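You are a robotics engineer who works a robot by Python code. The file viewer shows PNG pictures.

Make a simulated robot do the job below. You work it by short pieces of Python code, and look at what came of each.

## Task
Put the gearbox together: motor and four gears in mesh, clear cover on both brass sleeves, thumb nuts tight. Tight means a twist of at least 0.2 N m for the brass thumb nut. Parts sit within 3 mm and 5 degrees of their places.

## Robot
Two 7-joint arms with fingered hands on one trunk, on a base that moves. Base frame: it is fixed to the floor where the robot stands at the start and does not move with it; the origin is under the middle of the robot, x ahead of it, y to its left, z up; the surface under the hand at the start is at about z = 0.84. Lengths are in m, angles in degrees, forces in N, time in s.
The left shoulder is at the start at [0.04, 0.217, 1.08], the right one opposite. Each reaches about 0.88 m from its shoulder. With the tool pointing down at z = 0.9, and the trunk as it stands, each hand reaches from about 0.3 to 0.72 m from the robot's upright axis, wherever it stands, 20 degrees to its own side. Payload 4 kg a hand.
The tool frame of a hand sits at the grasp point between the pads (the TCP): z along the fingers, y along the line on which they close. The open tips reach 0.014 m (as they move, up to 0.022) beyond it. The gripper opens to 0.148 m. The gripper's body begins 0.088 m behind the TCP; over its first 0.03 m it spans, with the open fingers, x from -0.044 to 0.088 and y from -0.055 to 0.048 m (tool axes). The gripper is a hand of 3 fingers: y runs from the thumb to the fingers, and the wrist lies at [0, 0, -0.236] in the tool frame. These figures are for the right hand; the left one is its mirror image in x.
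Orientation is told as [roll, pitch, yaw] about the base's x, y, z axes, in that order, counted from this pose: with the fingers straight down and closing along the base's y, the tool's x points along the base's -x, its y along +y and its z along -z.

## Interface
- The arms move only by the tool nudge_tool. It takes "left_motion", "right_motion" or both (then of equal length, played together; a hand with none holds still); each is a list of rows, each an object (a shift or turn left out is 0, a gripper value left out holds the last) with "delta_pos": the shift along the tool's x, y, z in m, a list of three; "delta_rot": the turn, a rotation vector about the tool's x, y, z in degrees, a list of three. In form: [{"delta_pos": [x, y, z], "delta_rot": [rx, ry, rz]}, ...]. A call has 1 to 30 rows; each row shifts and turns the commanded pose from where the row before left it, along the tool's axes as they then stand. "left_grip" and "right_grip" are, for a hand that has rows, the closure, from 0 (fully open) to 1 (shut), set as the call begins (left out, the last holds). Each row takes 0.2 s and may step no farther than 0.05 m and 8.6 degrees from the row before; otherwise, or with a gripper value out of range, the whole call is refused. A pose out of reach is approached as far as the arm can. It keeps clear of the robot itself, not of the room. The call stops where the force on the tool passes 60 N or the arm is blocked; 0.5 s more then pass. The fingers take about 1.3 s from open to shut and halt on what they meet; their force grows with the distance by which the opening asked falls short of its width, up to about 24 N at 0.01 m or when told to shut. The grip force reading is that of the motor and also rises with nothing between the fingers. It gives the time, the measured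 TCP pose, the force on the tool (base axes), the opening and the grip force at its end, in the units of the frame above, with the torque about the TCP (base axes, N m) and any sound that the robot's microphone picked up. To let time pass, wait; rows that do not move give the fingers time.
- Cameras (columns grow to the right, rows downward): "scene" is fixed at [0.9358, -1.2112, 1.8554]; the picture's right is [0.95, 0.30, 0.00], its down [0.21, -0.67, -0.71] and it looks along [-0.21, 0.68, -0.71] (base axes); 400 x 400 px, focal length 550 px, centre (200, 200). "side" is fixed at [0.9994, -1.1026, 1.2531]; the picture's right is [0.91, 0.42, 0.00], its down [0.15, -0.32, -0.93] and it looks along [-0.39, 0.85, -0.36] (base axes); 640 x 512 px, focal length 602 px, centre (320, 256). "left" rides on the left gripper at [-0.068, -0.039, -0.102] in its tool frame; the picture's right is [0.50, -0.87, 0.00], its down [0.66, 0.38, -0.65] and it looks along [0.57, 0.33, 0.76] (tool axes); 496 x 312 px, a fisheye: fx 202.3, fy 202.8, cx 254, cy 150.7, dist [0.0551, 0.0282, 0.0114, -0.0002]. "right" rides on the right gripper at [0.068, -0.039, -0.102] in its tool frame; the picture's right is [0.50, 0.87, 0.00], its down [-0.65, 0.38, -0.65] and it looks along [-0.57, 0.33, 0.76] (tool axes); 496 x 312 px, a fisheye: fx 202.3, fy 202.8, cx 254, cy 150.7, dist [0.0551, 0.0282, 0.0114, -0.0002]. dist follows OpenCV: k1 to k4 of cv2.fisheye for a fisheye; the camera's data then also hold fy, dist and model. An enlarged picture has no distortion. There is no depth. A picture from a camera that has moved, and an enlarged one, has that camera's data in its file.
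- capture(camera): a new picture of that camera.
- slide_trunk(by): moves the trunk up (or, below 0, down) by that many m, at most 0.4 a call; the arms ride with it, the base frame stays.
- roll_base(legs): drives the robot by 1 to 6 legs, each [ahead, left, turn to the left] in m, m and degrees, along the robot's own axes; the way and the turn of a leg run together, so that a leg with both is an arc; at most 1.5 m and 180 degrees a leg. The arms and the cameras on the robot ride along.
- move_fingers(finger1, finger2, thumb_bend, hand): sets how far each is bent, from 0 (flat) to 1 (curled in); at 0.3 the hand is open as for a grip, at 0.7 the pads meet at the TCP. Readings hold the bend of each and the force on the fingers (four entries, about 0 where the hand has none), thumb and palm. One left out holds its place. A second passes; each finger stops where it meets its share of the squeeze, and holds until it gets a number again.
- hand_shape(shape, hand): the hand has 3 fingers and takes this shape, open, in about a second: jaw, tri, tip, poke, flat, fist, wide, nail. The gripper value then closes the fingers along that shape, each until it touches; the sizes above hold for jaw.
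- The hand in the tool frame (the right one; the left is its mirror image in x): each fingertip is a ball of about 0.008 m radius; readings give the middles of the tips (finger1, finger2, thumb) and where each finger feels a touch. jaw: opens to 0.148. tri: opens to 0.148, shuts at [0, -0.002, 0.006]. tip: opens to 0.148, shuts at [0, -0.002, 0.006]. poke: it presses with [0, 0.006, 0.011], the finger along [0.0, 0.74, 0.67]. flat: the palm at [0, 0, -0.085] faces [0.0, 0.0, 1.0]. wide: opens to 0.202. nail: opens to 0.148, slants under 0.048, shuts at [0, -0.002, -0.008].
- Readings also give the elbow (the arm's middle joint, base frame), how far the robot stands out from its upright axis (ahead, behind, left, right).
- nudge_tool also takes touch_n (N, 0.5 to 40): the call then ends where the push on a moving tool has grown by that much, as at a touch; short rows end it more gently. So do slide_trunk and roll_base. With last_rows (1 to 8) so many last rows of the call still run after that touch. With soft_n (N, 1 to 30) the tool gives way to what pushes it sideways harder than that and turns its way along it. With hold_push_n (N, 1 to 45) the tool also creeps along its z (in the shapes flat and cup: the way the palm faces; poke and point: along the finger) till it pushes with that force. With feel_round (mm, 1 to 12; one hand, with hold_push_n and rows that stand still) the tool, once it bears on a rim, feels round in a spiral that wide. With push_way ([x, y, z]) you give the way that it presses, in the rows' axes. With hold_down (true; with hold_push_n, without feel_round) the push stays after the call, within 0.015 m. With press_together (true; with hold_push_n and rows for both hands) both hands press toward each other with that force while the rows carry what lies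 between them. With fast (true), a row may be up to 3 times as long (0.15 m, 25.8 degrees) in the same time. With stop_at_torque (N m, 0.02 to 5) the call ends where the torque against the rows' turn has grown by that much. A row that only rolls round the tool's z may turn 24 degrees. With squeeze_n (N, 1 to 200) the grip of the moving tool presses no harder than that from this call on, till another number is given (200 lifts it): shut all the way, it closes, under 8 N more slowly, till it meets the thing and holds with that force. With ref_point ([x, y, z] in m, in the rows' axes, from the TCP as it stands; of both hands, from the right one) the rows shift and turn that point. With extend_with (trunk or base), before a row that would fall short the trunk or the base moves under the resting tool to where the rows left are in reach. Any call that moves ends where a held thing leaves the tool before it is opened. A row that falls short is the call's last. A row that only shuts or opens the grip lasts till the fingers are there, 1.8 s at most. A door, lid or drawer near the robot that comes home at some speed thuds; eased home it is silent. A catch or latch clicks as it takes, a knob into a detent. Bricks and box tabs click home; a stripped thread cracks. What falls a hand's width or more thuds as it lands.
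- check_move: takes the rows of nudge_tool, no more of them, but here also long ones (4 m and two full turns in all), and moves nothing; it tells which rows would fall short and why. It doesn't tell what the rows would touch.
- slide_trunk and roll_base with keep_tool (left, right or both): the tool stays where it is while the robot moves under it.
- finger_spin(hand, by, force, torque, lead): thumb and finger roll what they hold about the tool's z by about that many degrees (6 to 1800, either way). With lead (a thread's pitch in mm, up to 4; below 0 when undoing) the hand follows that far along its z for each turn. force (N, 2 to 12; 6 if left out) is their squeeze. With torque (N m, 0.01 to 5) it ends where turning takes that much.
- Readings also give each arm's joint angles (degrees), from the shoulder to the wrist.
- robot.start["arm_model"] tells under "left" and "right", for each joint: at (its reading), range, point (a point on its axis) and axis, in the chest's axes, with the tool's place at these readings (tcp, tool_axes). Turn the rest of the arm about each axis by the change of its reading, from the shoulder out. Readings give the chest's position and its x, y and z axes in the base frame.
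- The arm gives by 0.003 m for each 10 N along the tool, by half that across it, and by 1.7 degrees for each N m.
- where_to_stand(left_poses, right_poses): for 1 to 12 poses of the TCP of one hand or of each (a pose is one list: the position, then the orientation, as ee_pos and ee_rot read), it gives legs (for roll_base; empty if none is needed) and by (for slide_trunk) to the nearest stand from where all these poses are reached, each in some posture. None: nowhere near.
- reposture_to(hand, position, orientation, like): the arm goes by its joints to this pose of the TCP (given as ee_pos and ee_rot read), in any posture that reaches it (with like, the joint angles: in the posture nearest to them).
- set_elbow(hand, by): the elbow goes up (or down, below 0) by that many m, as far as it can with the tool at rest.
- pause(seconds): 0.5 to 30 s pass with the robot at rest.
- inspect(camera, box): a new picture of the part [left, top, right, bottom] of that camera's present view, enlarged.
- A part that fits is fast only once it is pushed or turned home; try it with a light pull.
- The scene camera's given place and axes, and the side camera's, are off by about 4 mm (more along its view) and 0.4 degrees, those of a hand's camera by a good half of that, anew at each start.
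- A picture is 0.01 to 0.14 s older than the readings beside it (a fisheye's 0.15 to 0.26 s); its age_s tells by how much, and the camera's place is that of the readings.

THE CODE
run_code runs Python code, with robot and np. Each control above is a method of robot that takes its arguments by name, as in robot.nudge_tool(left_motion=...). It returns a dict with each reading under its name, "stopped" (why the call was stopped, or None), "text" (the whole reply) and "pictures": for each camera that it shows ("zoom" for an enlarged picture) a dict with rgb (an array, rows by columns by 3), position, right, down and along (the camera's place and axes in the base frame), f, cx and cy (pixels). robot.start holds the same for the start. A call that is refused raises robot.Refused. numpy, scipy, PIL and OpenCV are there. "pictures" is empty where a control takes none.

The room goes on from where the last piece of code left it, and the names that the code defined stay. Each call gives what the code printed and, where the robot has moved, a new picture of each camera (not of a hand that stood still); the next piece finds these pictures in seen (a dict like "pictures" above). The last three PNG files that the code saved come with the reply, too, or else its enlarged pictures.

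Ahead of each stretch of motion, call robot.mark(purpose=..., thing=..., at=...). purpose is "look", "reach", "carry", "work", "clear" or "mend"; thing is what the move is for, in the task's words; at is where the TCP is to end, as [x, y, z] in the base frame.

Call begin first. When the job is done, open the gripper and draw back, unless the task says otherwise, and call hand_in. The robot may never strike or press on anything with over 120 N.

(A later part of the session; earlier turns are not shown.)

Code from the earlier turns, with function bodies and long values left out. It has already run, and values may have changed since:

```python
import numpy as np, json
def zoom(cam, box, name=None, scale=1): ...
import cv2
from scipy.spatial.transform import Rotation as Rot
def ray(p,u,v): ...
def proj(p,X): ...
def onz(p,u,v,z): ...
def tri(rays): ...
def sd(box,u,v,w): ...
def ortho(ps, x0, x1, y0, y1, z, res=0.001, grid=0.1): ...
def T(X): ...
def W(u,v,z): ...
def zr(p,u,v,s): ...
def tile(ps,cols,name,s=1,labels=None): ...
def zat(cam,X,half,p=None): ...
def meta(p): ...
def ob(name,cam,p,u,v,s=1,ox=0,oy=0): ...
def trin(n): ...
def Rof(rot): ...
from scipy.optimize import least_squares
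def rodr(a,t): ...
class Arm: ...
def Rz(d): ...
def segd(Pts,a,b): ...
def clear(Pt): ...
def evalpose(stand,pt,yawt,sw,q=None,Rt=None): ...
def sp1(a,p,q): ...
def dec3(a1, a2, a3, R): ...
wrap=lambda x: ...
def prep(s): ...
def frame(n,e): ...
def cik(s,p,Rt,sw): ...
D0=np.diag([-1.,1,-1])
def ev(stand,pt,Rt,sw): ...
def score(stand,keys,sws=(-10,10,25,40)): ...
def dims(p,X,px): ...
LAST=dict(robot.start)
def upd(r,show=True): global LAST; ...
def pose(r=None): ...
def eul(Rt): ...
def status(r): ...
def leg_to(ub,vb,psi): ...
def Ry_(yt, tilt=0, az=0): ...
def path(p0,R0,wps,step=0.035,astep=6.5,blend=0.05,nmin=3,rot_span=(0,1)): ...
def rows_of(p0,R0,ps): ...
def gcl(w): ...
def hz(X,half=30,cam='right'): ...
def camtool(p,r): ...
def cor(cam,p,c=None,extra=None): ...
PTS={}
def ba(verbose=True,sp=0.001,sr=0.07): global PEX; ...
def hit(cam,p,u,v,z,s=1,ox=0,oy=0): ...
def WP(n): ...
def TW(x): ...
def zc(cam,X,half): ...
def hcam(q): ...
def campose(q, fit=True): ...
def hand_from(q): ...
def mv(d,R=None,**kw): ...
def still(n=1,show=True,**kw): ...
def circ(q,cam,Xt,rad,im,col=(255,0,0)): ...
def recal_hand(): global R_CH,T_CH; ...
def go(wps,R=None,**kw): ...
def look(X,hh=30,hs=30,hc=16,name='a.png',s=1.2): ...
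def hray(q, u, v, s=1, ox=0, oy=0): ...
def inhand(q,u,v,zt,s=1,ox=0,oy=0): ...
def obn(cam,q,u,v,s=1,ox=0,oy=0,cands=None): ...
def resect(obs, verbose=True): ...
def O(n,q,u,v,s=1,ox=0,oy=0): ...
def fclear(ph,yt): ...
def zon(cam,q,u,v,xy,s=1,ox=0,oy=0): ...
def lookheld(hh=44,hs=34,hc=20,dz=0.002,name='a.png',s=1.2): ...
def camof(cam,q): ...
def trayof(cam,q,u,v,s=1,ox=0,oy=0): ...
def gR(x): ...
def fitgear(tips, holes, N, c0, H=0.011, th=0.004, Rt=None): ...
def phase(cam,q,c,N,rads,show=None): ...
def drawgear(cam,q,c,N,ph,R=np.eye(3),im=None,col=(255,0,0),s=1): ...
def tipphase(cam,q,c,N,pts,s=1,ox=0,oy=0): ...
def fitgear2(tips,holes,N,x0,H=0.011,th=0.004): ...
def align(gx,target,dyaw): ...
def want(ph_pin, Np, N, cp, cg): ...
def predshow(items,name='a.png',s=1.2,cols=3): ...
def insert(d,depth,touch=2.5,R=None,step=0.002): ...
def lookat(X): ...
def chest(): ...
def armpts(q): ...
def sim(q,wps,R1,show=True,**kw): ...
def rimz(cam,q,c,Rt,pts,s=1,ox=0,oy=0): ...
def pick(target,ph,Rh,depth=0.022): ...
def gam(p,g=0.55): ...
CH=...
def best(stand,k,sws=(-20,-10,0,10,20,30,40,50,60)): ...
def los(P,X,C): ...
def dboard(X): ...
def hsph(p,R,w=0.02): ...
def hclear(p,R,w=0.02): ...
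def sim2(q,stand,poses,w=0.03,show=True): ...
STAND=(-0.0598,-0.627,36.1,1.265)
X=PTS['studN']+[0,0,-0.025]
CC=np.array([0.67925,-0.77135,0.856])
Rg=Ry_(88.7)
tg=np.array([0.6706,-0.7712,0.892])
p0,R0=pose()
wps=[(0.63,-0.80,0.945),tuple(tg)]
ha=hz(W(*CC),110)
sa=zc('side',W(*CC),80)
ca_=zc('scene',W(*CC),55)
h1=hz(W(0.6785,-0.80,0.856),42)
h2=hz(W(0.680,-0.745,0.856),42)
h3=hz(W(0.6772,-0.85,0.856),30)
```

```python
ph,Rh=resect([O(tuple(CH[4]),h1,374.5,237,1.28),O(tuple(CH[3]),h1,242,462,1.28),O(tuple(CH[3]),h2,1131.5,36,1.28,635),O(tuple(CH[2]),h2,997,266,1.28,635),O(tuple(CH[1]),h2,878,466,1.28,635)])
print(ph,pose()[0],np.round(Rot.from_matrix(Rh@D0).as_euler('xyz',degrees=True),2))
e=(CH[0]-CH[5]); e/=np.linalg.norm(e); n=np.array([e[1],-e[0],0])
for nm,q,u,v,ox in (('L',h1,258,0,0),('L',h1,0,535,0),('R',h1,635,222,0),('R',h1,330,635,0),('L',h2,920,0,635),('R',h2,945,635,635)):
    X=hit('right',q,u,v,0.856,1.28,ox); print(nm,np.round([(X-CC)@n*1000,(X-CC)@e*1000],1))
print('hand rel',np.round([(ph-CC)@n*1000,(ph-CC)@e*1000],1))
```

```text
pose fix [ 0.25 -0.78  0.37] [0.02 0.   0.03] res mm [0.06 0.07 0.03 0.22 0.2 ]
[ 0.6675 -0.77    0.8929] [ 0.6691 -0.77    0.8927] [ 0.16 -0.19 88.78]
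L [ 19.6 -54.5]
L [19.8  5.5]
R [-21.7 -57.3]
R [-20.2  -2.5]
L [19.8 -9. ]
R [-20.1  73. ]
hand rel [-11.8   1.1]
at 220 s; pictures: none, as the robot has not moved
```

```python
p0=pose()[0]; d=np.array([0.0028,-0.001,0])
go([p0+d+[0,0,-0.008],p0+d+[0,0,-0.0365]],Rg,width=0.068,step=0.004,blend=0.004,touch_n=3,still=1)
h1=hz(W(*(pose()[0]+[0,0,-0.002])),100); sa=zc('side',W(*CC),60); ca_=zc('scene',W(*CC),40)
tile([h1,sa,ca_],3,'a.png',1)
```

```text
t 223.2 stopped None | p [ 0.6715 -0.7716  0.8558] rpy [ 0.1 -0.3 88.9] w 0.0677 grip 0.1
  F [0.2 0.3 0.7] M [-0.03  0.02 -0.03] q [  74.8   58.6 -101.2   57.6 -105.    76.8   14. ] sw 19 elbow [ 0.442 -0.893  1.207] clr [0.137 0.249] chest z 1.2694
  tips [[0.0354, 0.021, 0.0032], [-0.0355, 0.0216, 0.0027], [0.0, -0.0426, 0.0044]] ff [0.0, 0.1, 0.0, 0.1, 0.1, 0.0] bend [0.52, 0.52, 0.49]
  extra {"right joints allow a turn about the tool's z of": [160.0, -180.0]}
  err mm [-0.39 -0.55 -0.4 ] deg [0.3  0.09 0.2 ]
at 223 s; pictures: scene, right, side, a.png
```

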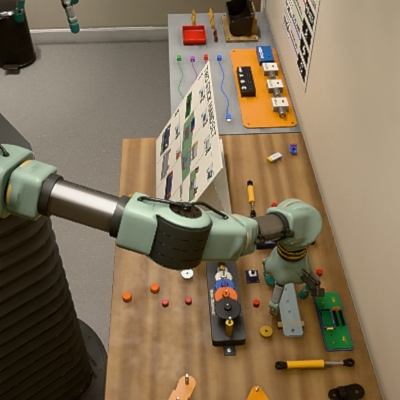

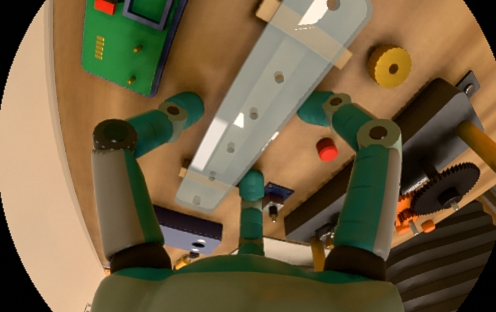

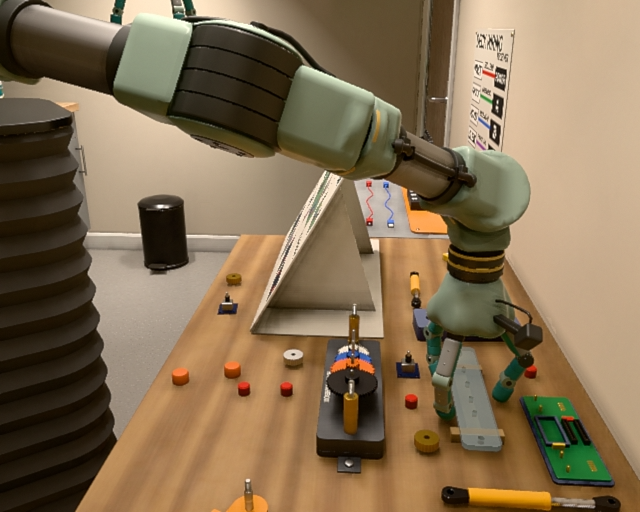

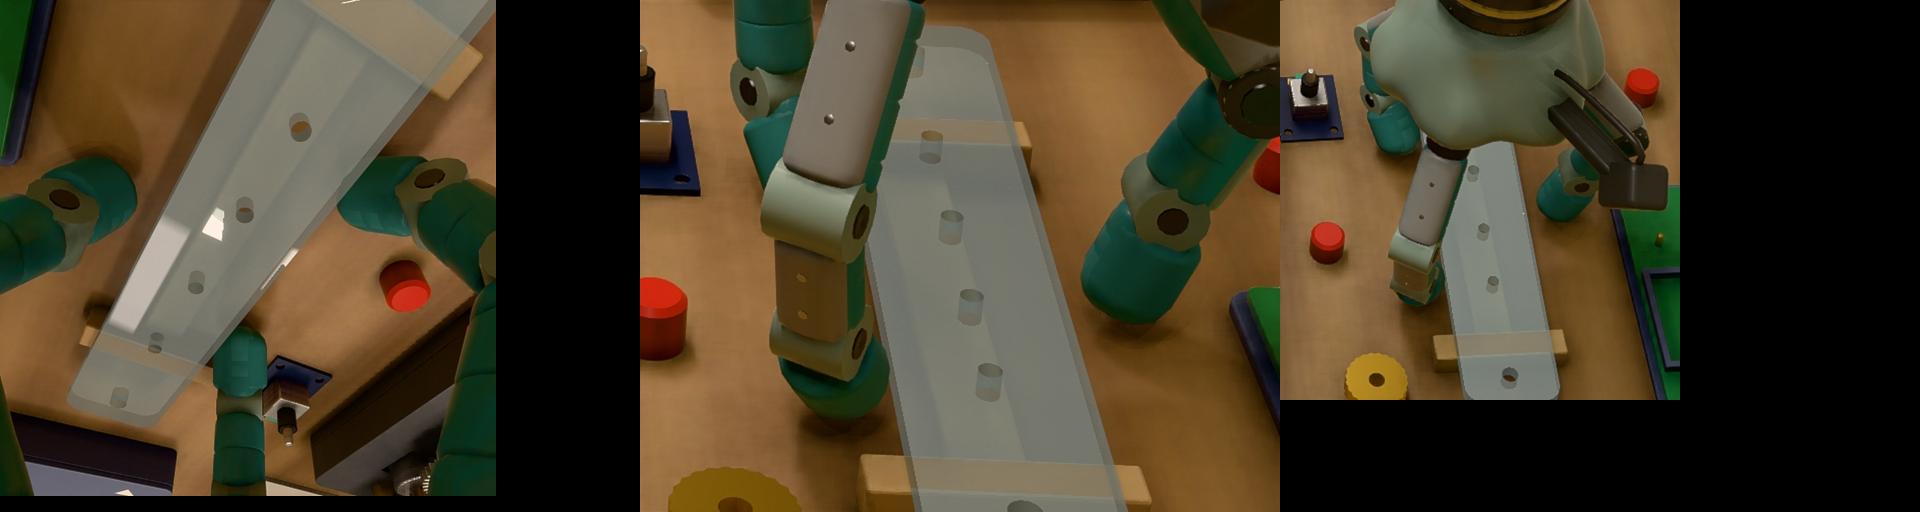

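```python
mv([-0.0017,0,-0.0035],Rg,width=0.062,squeeze_n=7,touch_n=3,still=2)
h1=hz(W(*(pose()[0]+[0,0,-0.002])),80); sa=zc('side',W(*CC),50); ca_=zc('scene',W(*CC),34)
tile([h1,sa,ca_],3,'a.png',1)
```

```text
t 224.8 stopped stopped in row 5 (right hand): the held thing left the tool; the commanded pose is now the measured one | p [ 0.6685 -0.7705  0.8532] rpy [-0.1  0.3 88.4] w 0.0618 grip 0.0
  F [1.  0.3 0.5] M [-0.01 -0.01 -0.02] q [  74.5   58.7 -101.3   58.5 -105.7   76.3   15.9] sw 19 elbow [ 0.443 -0.891  1.207] clr [0.134 0.25 ] chest z 1.2694
  tips [[0.0341, 0.0192, -0.0001], [-0.0339, 0.0191, -0.0001], [0.0009, -0.0392, 0.0]] ff [0.1, 0.0, 0.0, 0.0, 0.0, 0.1] bend [0.54, 0.54, 0.46]
  extra {'left_mean force': [0.0, -0.13, -0.1], 'right_mean force': [0.19, 0.48, -0.22], "right joints allow a turn about the tool's z of": [160.0, -180.0], 'stopped in row 5 (right hand)': 'the held thing left the tool; the commanded pose is now the measured one'}
  err mm [-1.33  1.04  0.9 ] deg [-0.3  -0.09 -0.3 ]
at 225 s; pictures: scene, right, side, a.png
```

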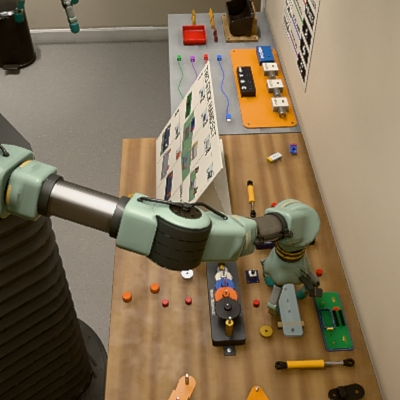

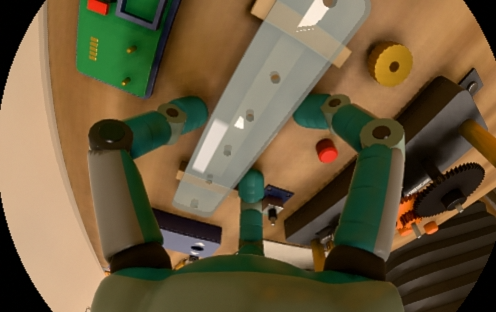

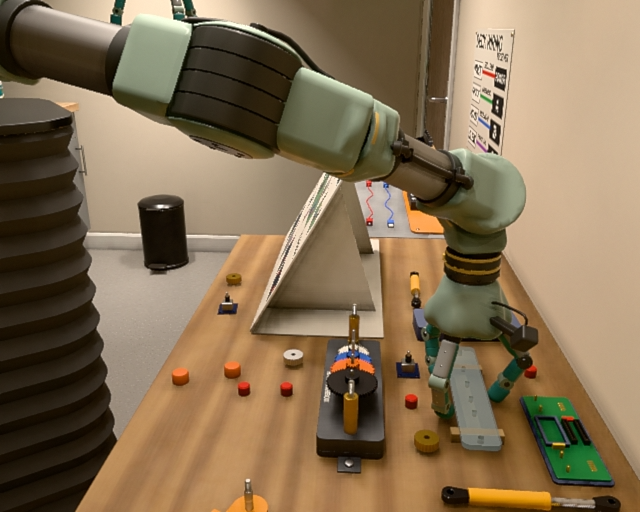

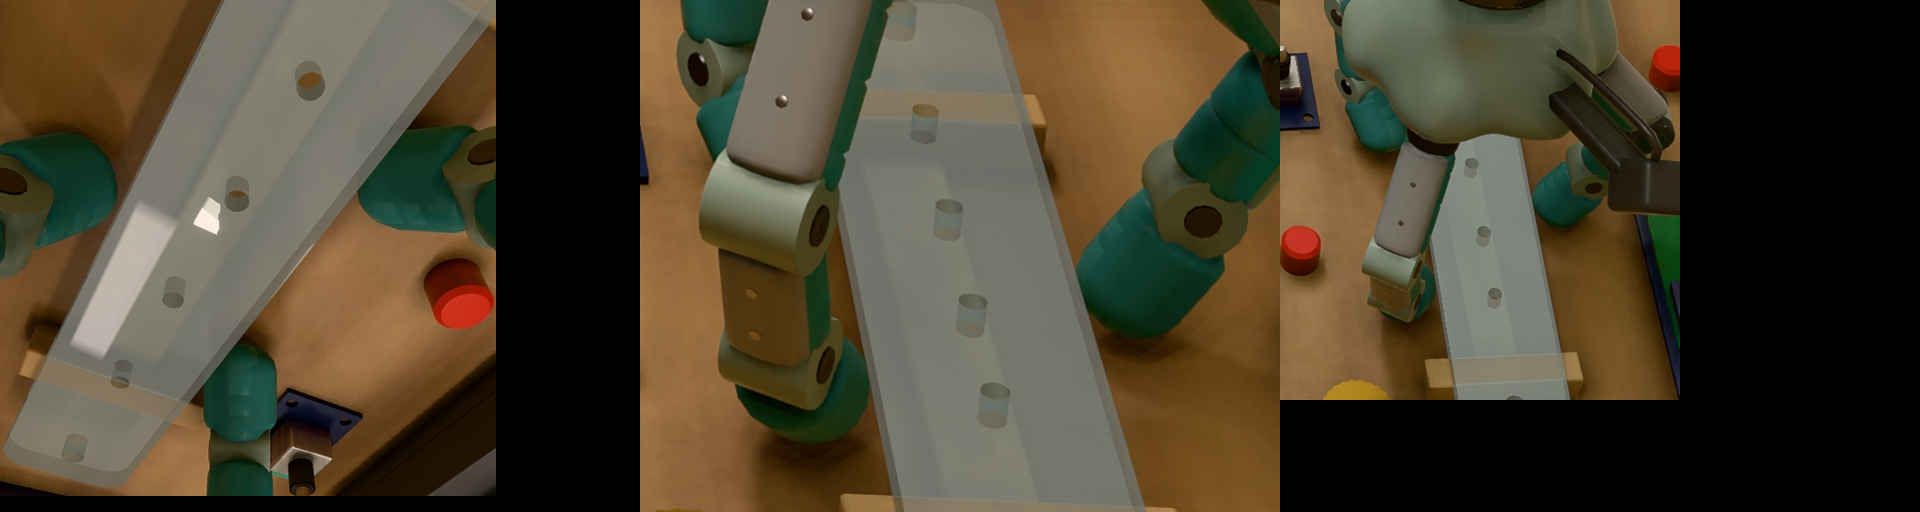

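```python
s2=zc('side',W(0.705,-0.771,0.853),16); s3=zc('side',W(0.652,-0.805,0.853),16)
p,R=pose()
for q in (s2,s3):
    im=q['rgb'].copy()
    for z,c in ((0.856,(255,0,0)),(0.851,(0,0,255)),(0.8395,(0,255,0))):
        for vv,u0,u1 in ((-0.772,0.699,0.712),(-0.805,0.645,0.6585)):
            a=proj(cor('side',q),W(u0,vv,z)); b=proj(cor('side',q),W(u1,vv,z)); cv2.line(im,tuple(int(x) for x in a),tuple(int(x) for x in b),c,1)
    q['ov']=im
tile([s2['ov'],s3['ov']],2,'a.png',1.3)
```

```text
at 225 s; pictures: a.png
```

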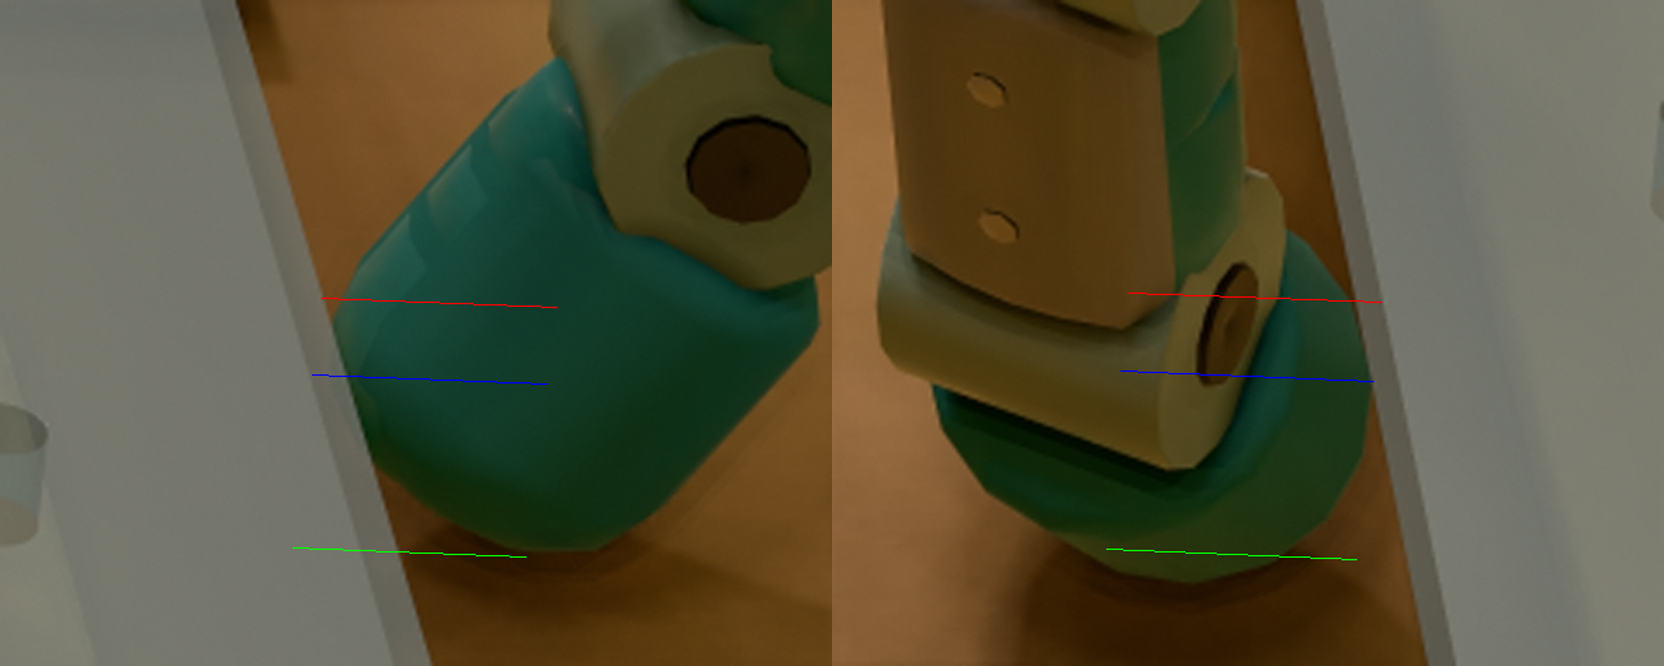

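```python
r=upd(robot.nudge_tool(right_motion=[{'delta_pos':[0,0,0.0006]},{'delta_pos':[0,0,0]},{'delta_pos':[0,0,0]}],right_grip=gcl(0.048),squeeze_n=7))
if LAST['right_finger_force']<5: still(3)
h1=hz(W(*(pose()[0]+[0,0,-0.002])),80); sa=zc('side',W(*CC),50); ca_=zc('scene',W(*CC),34)
tile([h1,sa,ca_],3,'a.png',1)
```

```text
t 226.5 stopped None | p [ 0.6686 -0.7706  0.853 ] rpy [-0.1  0.3 88.4] w 0.0512 grip 6.6
  F [ 0.2  0.3 -0.3] M [-0.01  0.01  0.01] q [  74.5   58.7 -101.3   58.5 -105.7   76.3   15.9] sw 19 elbow [ 0.443 -0.891  1.207] clr [0.134 0.25 ] chest z 1.2694
  tips [[0.0267, 0.0161, -0.0058], [-0.0276, 0.0161, -0.006], [0.0009, -0.0356, -0.003]] ff [1.6, 1.6, 0.0, 0.0, 3.3, 0.0] bend [0.6, 0.61, 0.42]
  extra {'left_mean force': [-0.09, -0.12, -0.35], 'right_mean force': [-0.17, 0.03, -0.55], 'right_touch': [[0.0265, 0.0098, -0.006], [-0.0266, 0.0103, -0.006], [-0.0006, -0.0303, -0.0027]], "right joints allow a turn about the tool's z of": [160.0, -180.0]}
at 226 s; pictures: scene, right, side, a.png
```

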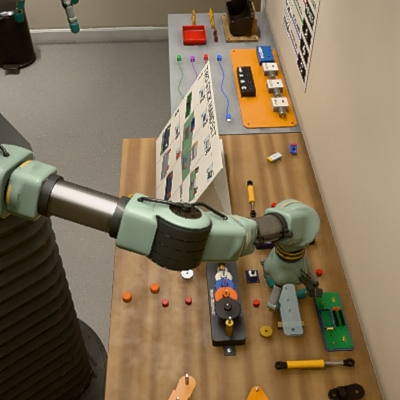

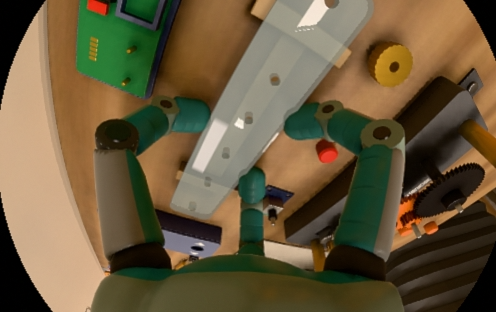

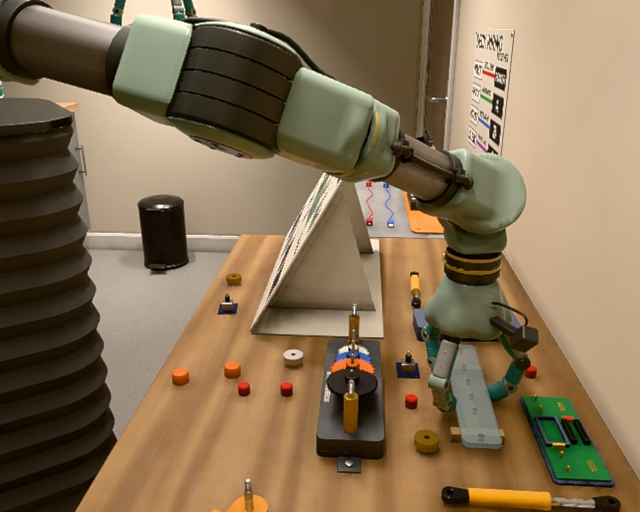

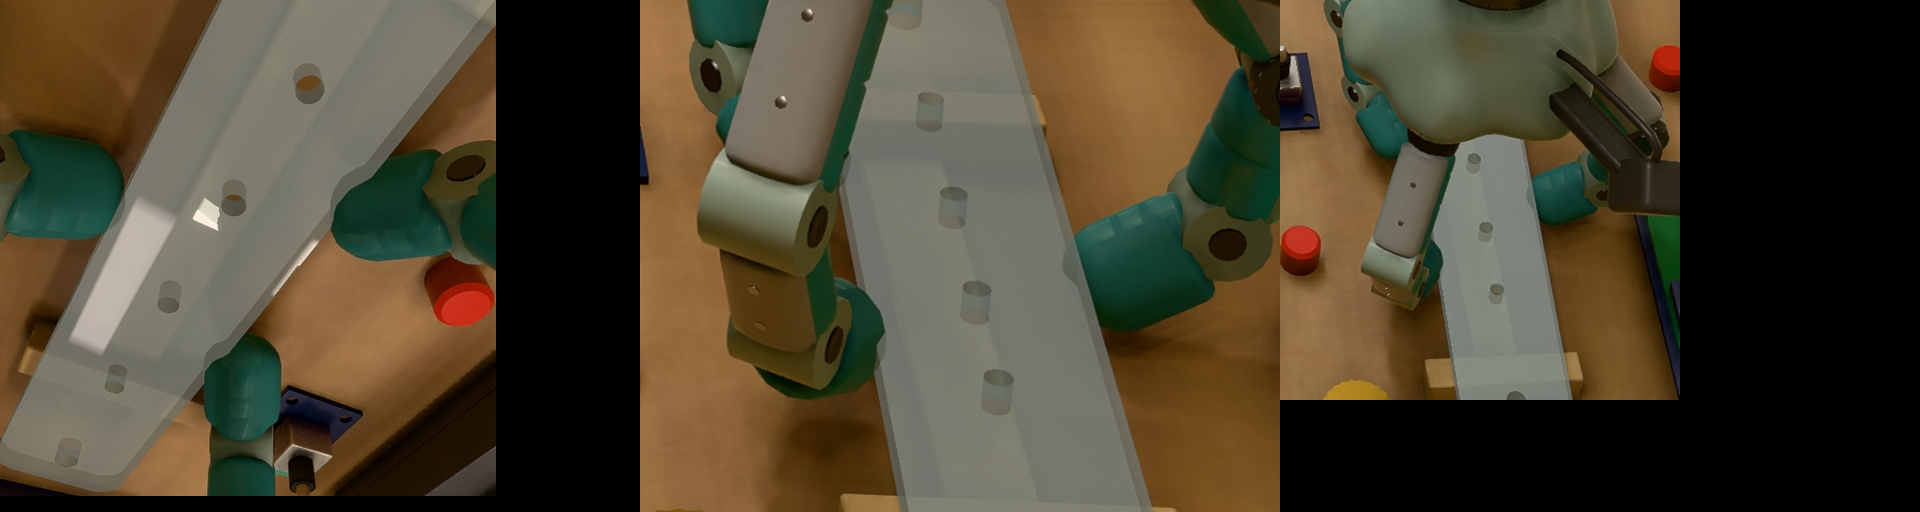

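```python
h1=hz(W(0.6785,-0.80,0.858),50); h2=hz(W(0.680,-0.725,0.858),42); h3=hz(W(0.6772,-0.855,0.858),40)
s1_=zc('side',W(0.6775,-0.85,0.856),32); s2_=zc('side',W(0.681,-0.70,0.856),28); s3_=zc('side',W(0.679,-0.79,0.856),28)
tile([h1,h2,h3],3,'a.png',1.28); tile([s1_,s2_,s3_],3,'b.png',1)
```

```text
at 226 s; pictures: a.png, b.png
```

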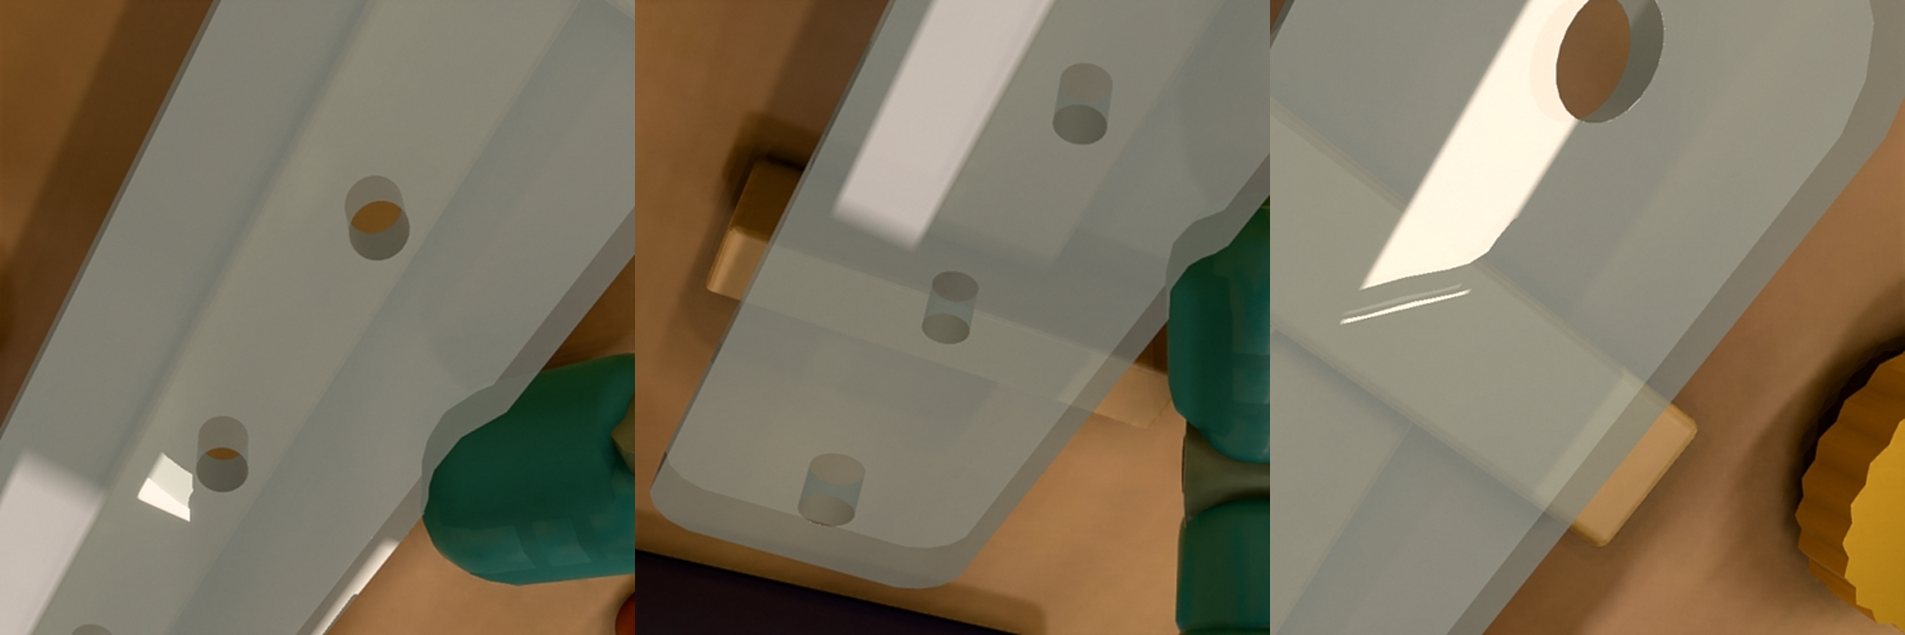

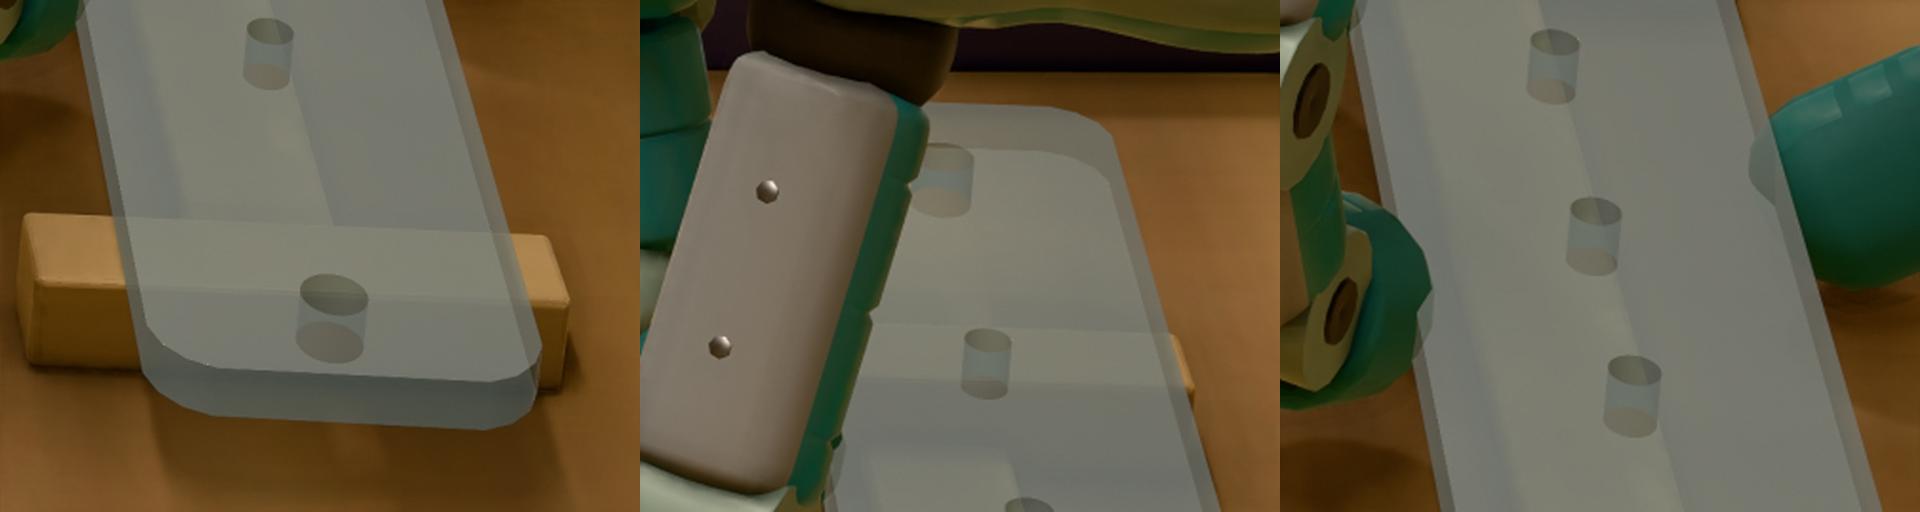

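```python
HX=np.array([88.95,48.95,15.15,-15.95,-42.85,-88.95])/1000  # hole0..5 along cover x
def covfit(pts,edges,x0,handq,fixrel=None):
    # pts: (cam,pic,hole,top?,u,v); edges: (cam,pic,axis,value,z,u,v); x0: [x,y,z,rx,ry,rz(deg)]
    def pose_(x): return x[:3],Rot.from_euler('xyz',x[3:6],degrees=True).as_matrix()
    def rr(cam,q,u,v,ex):
        o,d=ray(cor(cam,q,extra=ex if cam=='right' else None),u,v); return T(o),T(d)
    def res(x):
        c,R=pose_(x); ex=x[6:12]; th=x[12]; o_=[]
        for cam,q,h,top,u,v in pts:
            o,d=rr(cam,q,u,v,ex); X=c+R@np.array([HX[h],0,0 if top else -th]); o_+=list(np.cross(X-o,d)/(0.00012 if cam=='right' else 0.0002))
        for cam,q,ax,val,top,u,v in edges:
            o,d=rr(cam,q,u,v,ex); val={'W':x[13],'-W':-x[13],'L':x[14],'-L':-x[14]}[val]
            P0=np.zeros(3); P0[ax]=val; P0[2]=0 if top else -th; e=R[:,1-ax]; n=np.cross(e,d); n/=np.linalg.norm(n); o_.append((c+R@P0-o)@n/0.00012)
        return np.r_[o_,ex[:3]/0.001,ex[3:]/np.radians(0.07),(th-0.006)/0.001,(x[13]-0.02)/0.0003,(x[14]-0.1)/0.002]
    s=least_squares(res,np.r_[x0,np.zeros(6),0.006,0.02,0.1],x_scale=np.r_[[1e-3]*3,[0.1]*3,[1e-3]*9])
    PEX[tuple(np.round(handq['position'],4))]=s.x[6:12]
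    C=np.linalg.inv(s.jac.T@s.jac); print('fit',np.round(s.x[:3],4),np.round(s.x[3:6],2),'+-',np.round(np.sqrt(np.diag(C))[:6]*[1e3,1e3,1e3,1,1,1],2),'th,W,L',np.round(s.x[12:]*1000,2),'rms',np.sqrt(np.mean(s.fun**2)).round(2),'ex',np.round(s.x[6:9]*1000,2))
    return pose_(s.x)
def P_(cam,q,h,top,u,v,s=1,ox=0): return (cam,q,h,top,(u-ox)/s,v/s)
def E_(cam,q,ax,val,top,u,v,s=1,ox=0): return (cam,q,ax,val,top,(u-ox)/s,v/s)
k=1.28
pts=[P_('right',h1,4,1,379.5,230.5,k),P_('right',h1,4,0,374.5,204.5,k),P_('right',h1,3,1,222,469.5,k),P_('right',h1,3,0,223.5,438,k),
P_('right',h2,2,1,1080,124,k,635),P_('right',h2,2,0,1086,83,k,635),P_('right',h2,1,1,946,329,k,635),P_('right',h2,1,0,954.5,287,k,635),P_('right',h2,0,1,826.5,510,k,635),P_('right',h2,0,0,837,469,k,635),
P_('right',h3,5,1,1610,52,k,1270),
P_('side',s1_,5,1,334,295),P_('side',s1_,5,0,330,343),P_('side',s1_,4,1,270,31),P_('side',s1_,4,0,266.5,76),
P_('side',s2_,1,1,988,340.5,1,640),P_('side',s2_,1,0,985,387.5,1,640),P_('side',s3_,2,1,1555,42,1,1280),P_('side',s3_,2,0,1551,91,1,1280),P_('side',s3_,3,1,1596,211,1,1280),P_('side',s3_,3,0,1592,262,1,1280),P_('side',s3_,4,1,1635,370,1,1280),P_('side',s3_,4,0,1631,422,1,1280)]
ed=[E_('right',h1,1,'-W',1,222,0,k),E_('right',h1,1,'-W',1,0,440,k),E_('right',h1,1,'W',1,635,254,k),E_('right',h2,1,'-W',1,896,0,k,635),E_('right',h2,1,'W',1,1270,165,k,635),E_('right',h2,1,'W',1,985,543,k,635),E_('right',h3,1,'W',1,1480,635,k,1270),E_('right',h3,1,'W',1,1860,172,k,1270),
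E_('side',s1_,0,'-L',1,215,368),E_('side',s1_,0,'-L',1,495,381),E_('side',s1_,0,'-L',0,215,416),E_('side',s1_,0,'-L',0,487,430),E_('side',s2_,0,'L',1,925,102,1,640),E_('side',s2_,0,'L',1,1050,107,1,640),
E_('right',h2,0,'L',1,700,531,k,635),E_('right',h2,0,'L',1,905,587,k,635)]
cc,Rc_=covfit(pts,ed,[0.68,-0.771,0.858,0,0,88.7],h1)
ph,Rh=hand_from(h1); print(ph,pose()[0],np.round(Rot.from_matrix(Rh@D0).as_euler('xyz',degrees=True),2))
CREL=(Rh.T@(cc-ph),Rh.T@Rc_); print(np.round(CREL[0]*1000,2),np.round(CREL[1],3))
for t in LAST['right_fingertips']+LAST['right_touch']: print(np.round(Rc_.T@(ph+Rh@np.array(t)-cc)*1000,1))
```

```text
fit [ 0.6793 -0.7728  0.8604] [-0.79  0.01 88.33] +- [0.18 0.75 0.49 0.22 0.07 0.05] th,W,L [  5.83  19.66 101.68] rms 1.4 ex [ 0.42 -1.28  0.36]
[ 0.6688 -0.7715  0.8535] [ 0.6686 -0.7706  0.853 ] [-0.25  0.26 88.35]
[  0.98 -10.53  -6.92] [[-1.    -0.     0.004]
 [-0.     1.     0.009]
 [-0.004  0.009 -1.   ]]
[-25.7  26.6  -0.8]
[28.6 26.7 -0.8]
[  0.1 -25.   -4.2]
[-25.5  20.3  -0.6]
[27.6 20.9 -0.8]
[  1.6 -19.7  -4.4]
at 226 s; pictures: none, as the robot has not moved
```

```python
ax_=PTS['studN']-PTS['studF']; azc=np.degrees(np.arctan2(ax_[1],ax_[0]))%360; CT=(PTS['studN']+PTS['studF'])/2; print(azc,CT)
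def hand_for(c,Rc): Rh=Rc@CREL[1].T; return c-Rh@CREL[0],Rh
def smooth(t): t=np.clip(t,0,1); return t*t*(3-2*t)
def ramp(t,a=0.15):
    t=np.clip(t,0,1); v=1/(1-a)
    return v*t*t/(2*a) if t<a else (1-v*(1-t)**2/(2*a) if t>1-a else v*(t-a/2))
p0,R0=pose(); off=p0-ph; Roff=R0@Rh.T
n=30; ps=[]; cs=[]
for i in range(1,n+1):
    t=i/n
    z=cc[2]+(0.952-cc[2])*smooth(t/0.30)+(0.935-0.952)*smooth((t-0.78)/0.22)
    xy=cc[:2]+(CT[:2]-cc[:2])*smooth((t-0.25)/0.68)
    g=ramp((t-0.08)/0.92,0.1); yaw=88.33+(azc-88.33)*g
    Rc=Rz(yaw)@Rot.from_euler('x',-0.79*(1-g),degrees=True).as_matrix(); c=np.r_[xy,z]
    p,R=hand_for(c,Rc); ps.append((p+off*(1-g),R)); cs.append((c,Rc))
rows=rows_of(p0,R0,ps); print(np.round([np.linalg.norm(r['delta_rot']) for r in rows],1),np.round([np.linalg.norm(r['delta_pos'])*1000 for r in rows],0))
sim2(np.array(LAST['right_joint angles']),STAND,ps,w=0.05)
for c,Rc in cs[::3]:
    e=[c+Rc@np.array([sx*0.102,sy*0.02,-0.006]) for sx in(1,-1) for sy in (1,-1)]; e=np.array(e); print(np.round(c,3),'u',np.round([e[:,0].min(),e[:,0].max()],3),'vmax',round(e[:,1].max(),3))
print(robot.check_move(right_motion=rows)['text'][:400])
```

```text
269.7961808695634 [ 0.5423 -0.7762  0.9218]
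[0.2 0.  0.5 2.9 5.6 7.3 7.3 7.3 7.3 7.3 7.3 7.3 7.3 7.3 7.3 7.3 7.3 7.3
 7.3 7.3 7.3 7.3 7.3 7.3 7.3 7.3 7.3 6.5 4.  1.3] [ 3.  8. 12. 14. 15. 15. 12.  9.  4.  3.  4.  5.  6.  7.  8.  8.  9.  9.
  9.  8.  8.  8.  7.  6.  5.  5.  4.  4.  3.  1.]
q [  97.   75. -118.  100. -115.   80. -142.] sw 18 err 0.0000 arm clr 0.112 hand clr 0.051 margin 29 elbow [ 0.4  -0.99  1.27]
[ 0.679 -0.773  0.864] u [0.656 0.702] vmax -0.67
[ 0.679 -0.773  0.899] u [0.656 0.702] vmax -0.67
[ 0.679 -0.773  0.94 ] u [0.623 0.736] vmax -0.671
[ 0.674 -0.773  0.952] u [0.589 0.759] vmax -0.685
[ 0.655 -0.773  0.952] u [0.554 0.756] vmax -0.713
[ 0.628 -0.774  0.952] u [0.525 0.73 ] vmax -0.75
[ 0.598 -0.775  0.952] u [0.495 0.701] vmax -0.722
[ 0.57  -0.776  0.952] u [0.48 0.66] vmax -0.693
[ 0.55  -0.776  0.949] u [0.486 0.613] vmax -0.676
[ 0.542 -0.776  0.939] u [0.513 0.572] vmax -0.673
every row is in reach
right fingertips at the last pose, as now bent (base frame): [[0.797, -0.501, 0.934], [0.816, -0.551, 0.934], [0.758, -0.544, 0.93]]
at 226 s; pictures: scene, side
```

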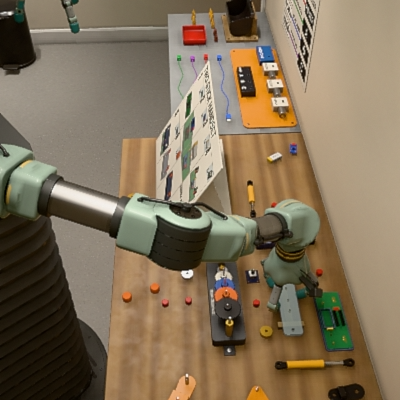

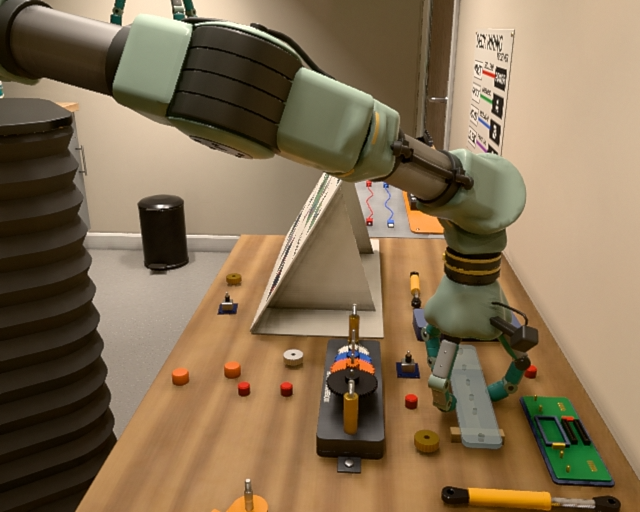

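```python
pe,Re=hand_for(np.r_[CT[:2],0.910],Rz(azc))
robot.mark(purpose='carry',thing='clear cover',at=W(*pe).tolist())
r=upd(robot.nudge_tool(right_motion=rows)); print(np.round((pose()[0]-ps[-1][0])*1000,1))
def covlook(z):
    hs=[hz(W(0.5426,-0.690,z-0.008),44),hz(W(0.5423,-0.75,z-0.01),48),hz(W(0.542,-0.84,z-0.01),36)]
    ss=[zc('side',W(0.5426,-0.69,z-0.006),26),zc('side',W(0.5423,-0.775,z-0.008),34),zc('side',W(0.542,-0.855,z-0.006),36)]
    tile(hs,3,'a.png',1.28); tile(ss,3,'b.png',1); return hs,ss
hs,ss=covlook(0.935)
```

```text
t 233.0 stopped None | p [ 0.5523 -0.7784  0.9274] rpy [  0.4   0.1 -90.2] w 0.0493 grip 2.6
  F [ 1.5 -0.  -1.2] M [ 0.04 -0.   -0.01] q [  93.3   76.8 -114.5  101.3 -117.2   81.1 -141.5] sw 16 elbow [ 0.396 -0.995  1.267] clr [0.116 0.318] chest z 1.2724
  tips [[0.0271, 0.0163, -0.0073], [-0.0273, 0.0156, -0.0082], [-0.0005, -0.0362, -0.0038]] ff [1.7, 1.7, 0.0, 0.0, 3.4, 0.1] bend [0.61, 0.61, 0.44]
  extra {'right_touch': [[0.027, 0.0102, -0.0075], [-0.0268, 0.0104, -0.0073], [0.0, -0.0303, -0.0035]], "right joints allow a turn about the tool's z of": [320.0, -30.0]}
[-0.5 -1.2 -0.8]
at 233 s; pictures: scene, right, side, a.png, b.png
```

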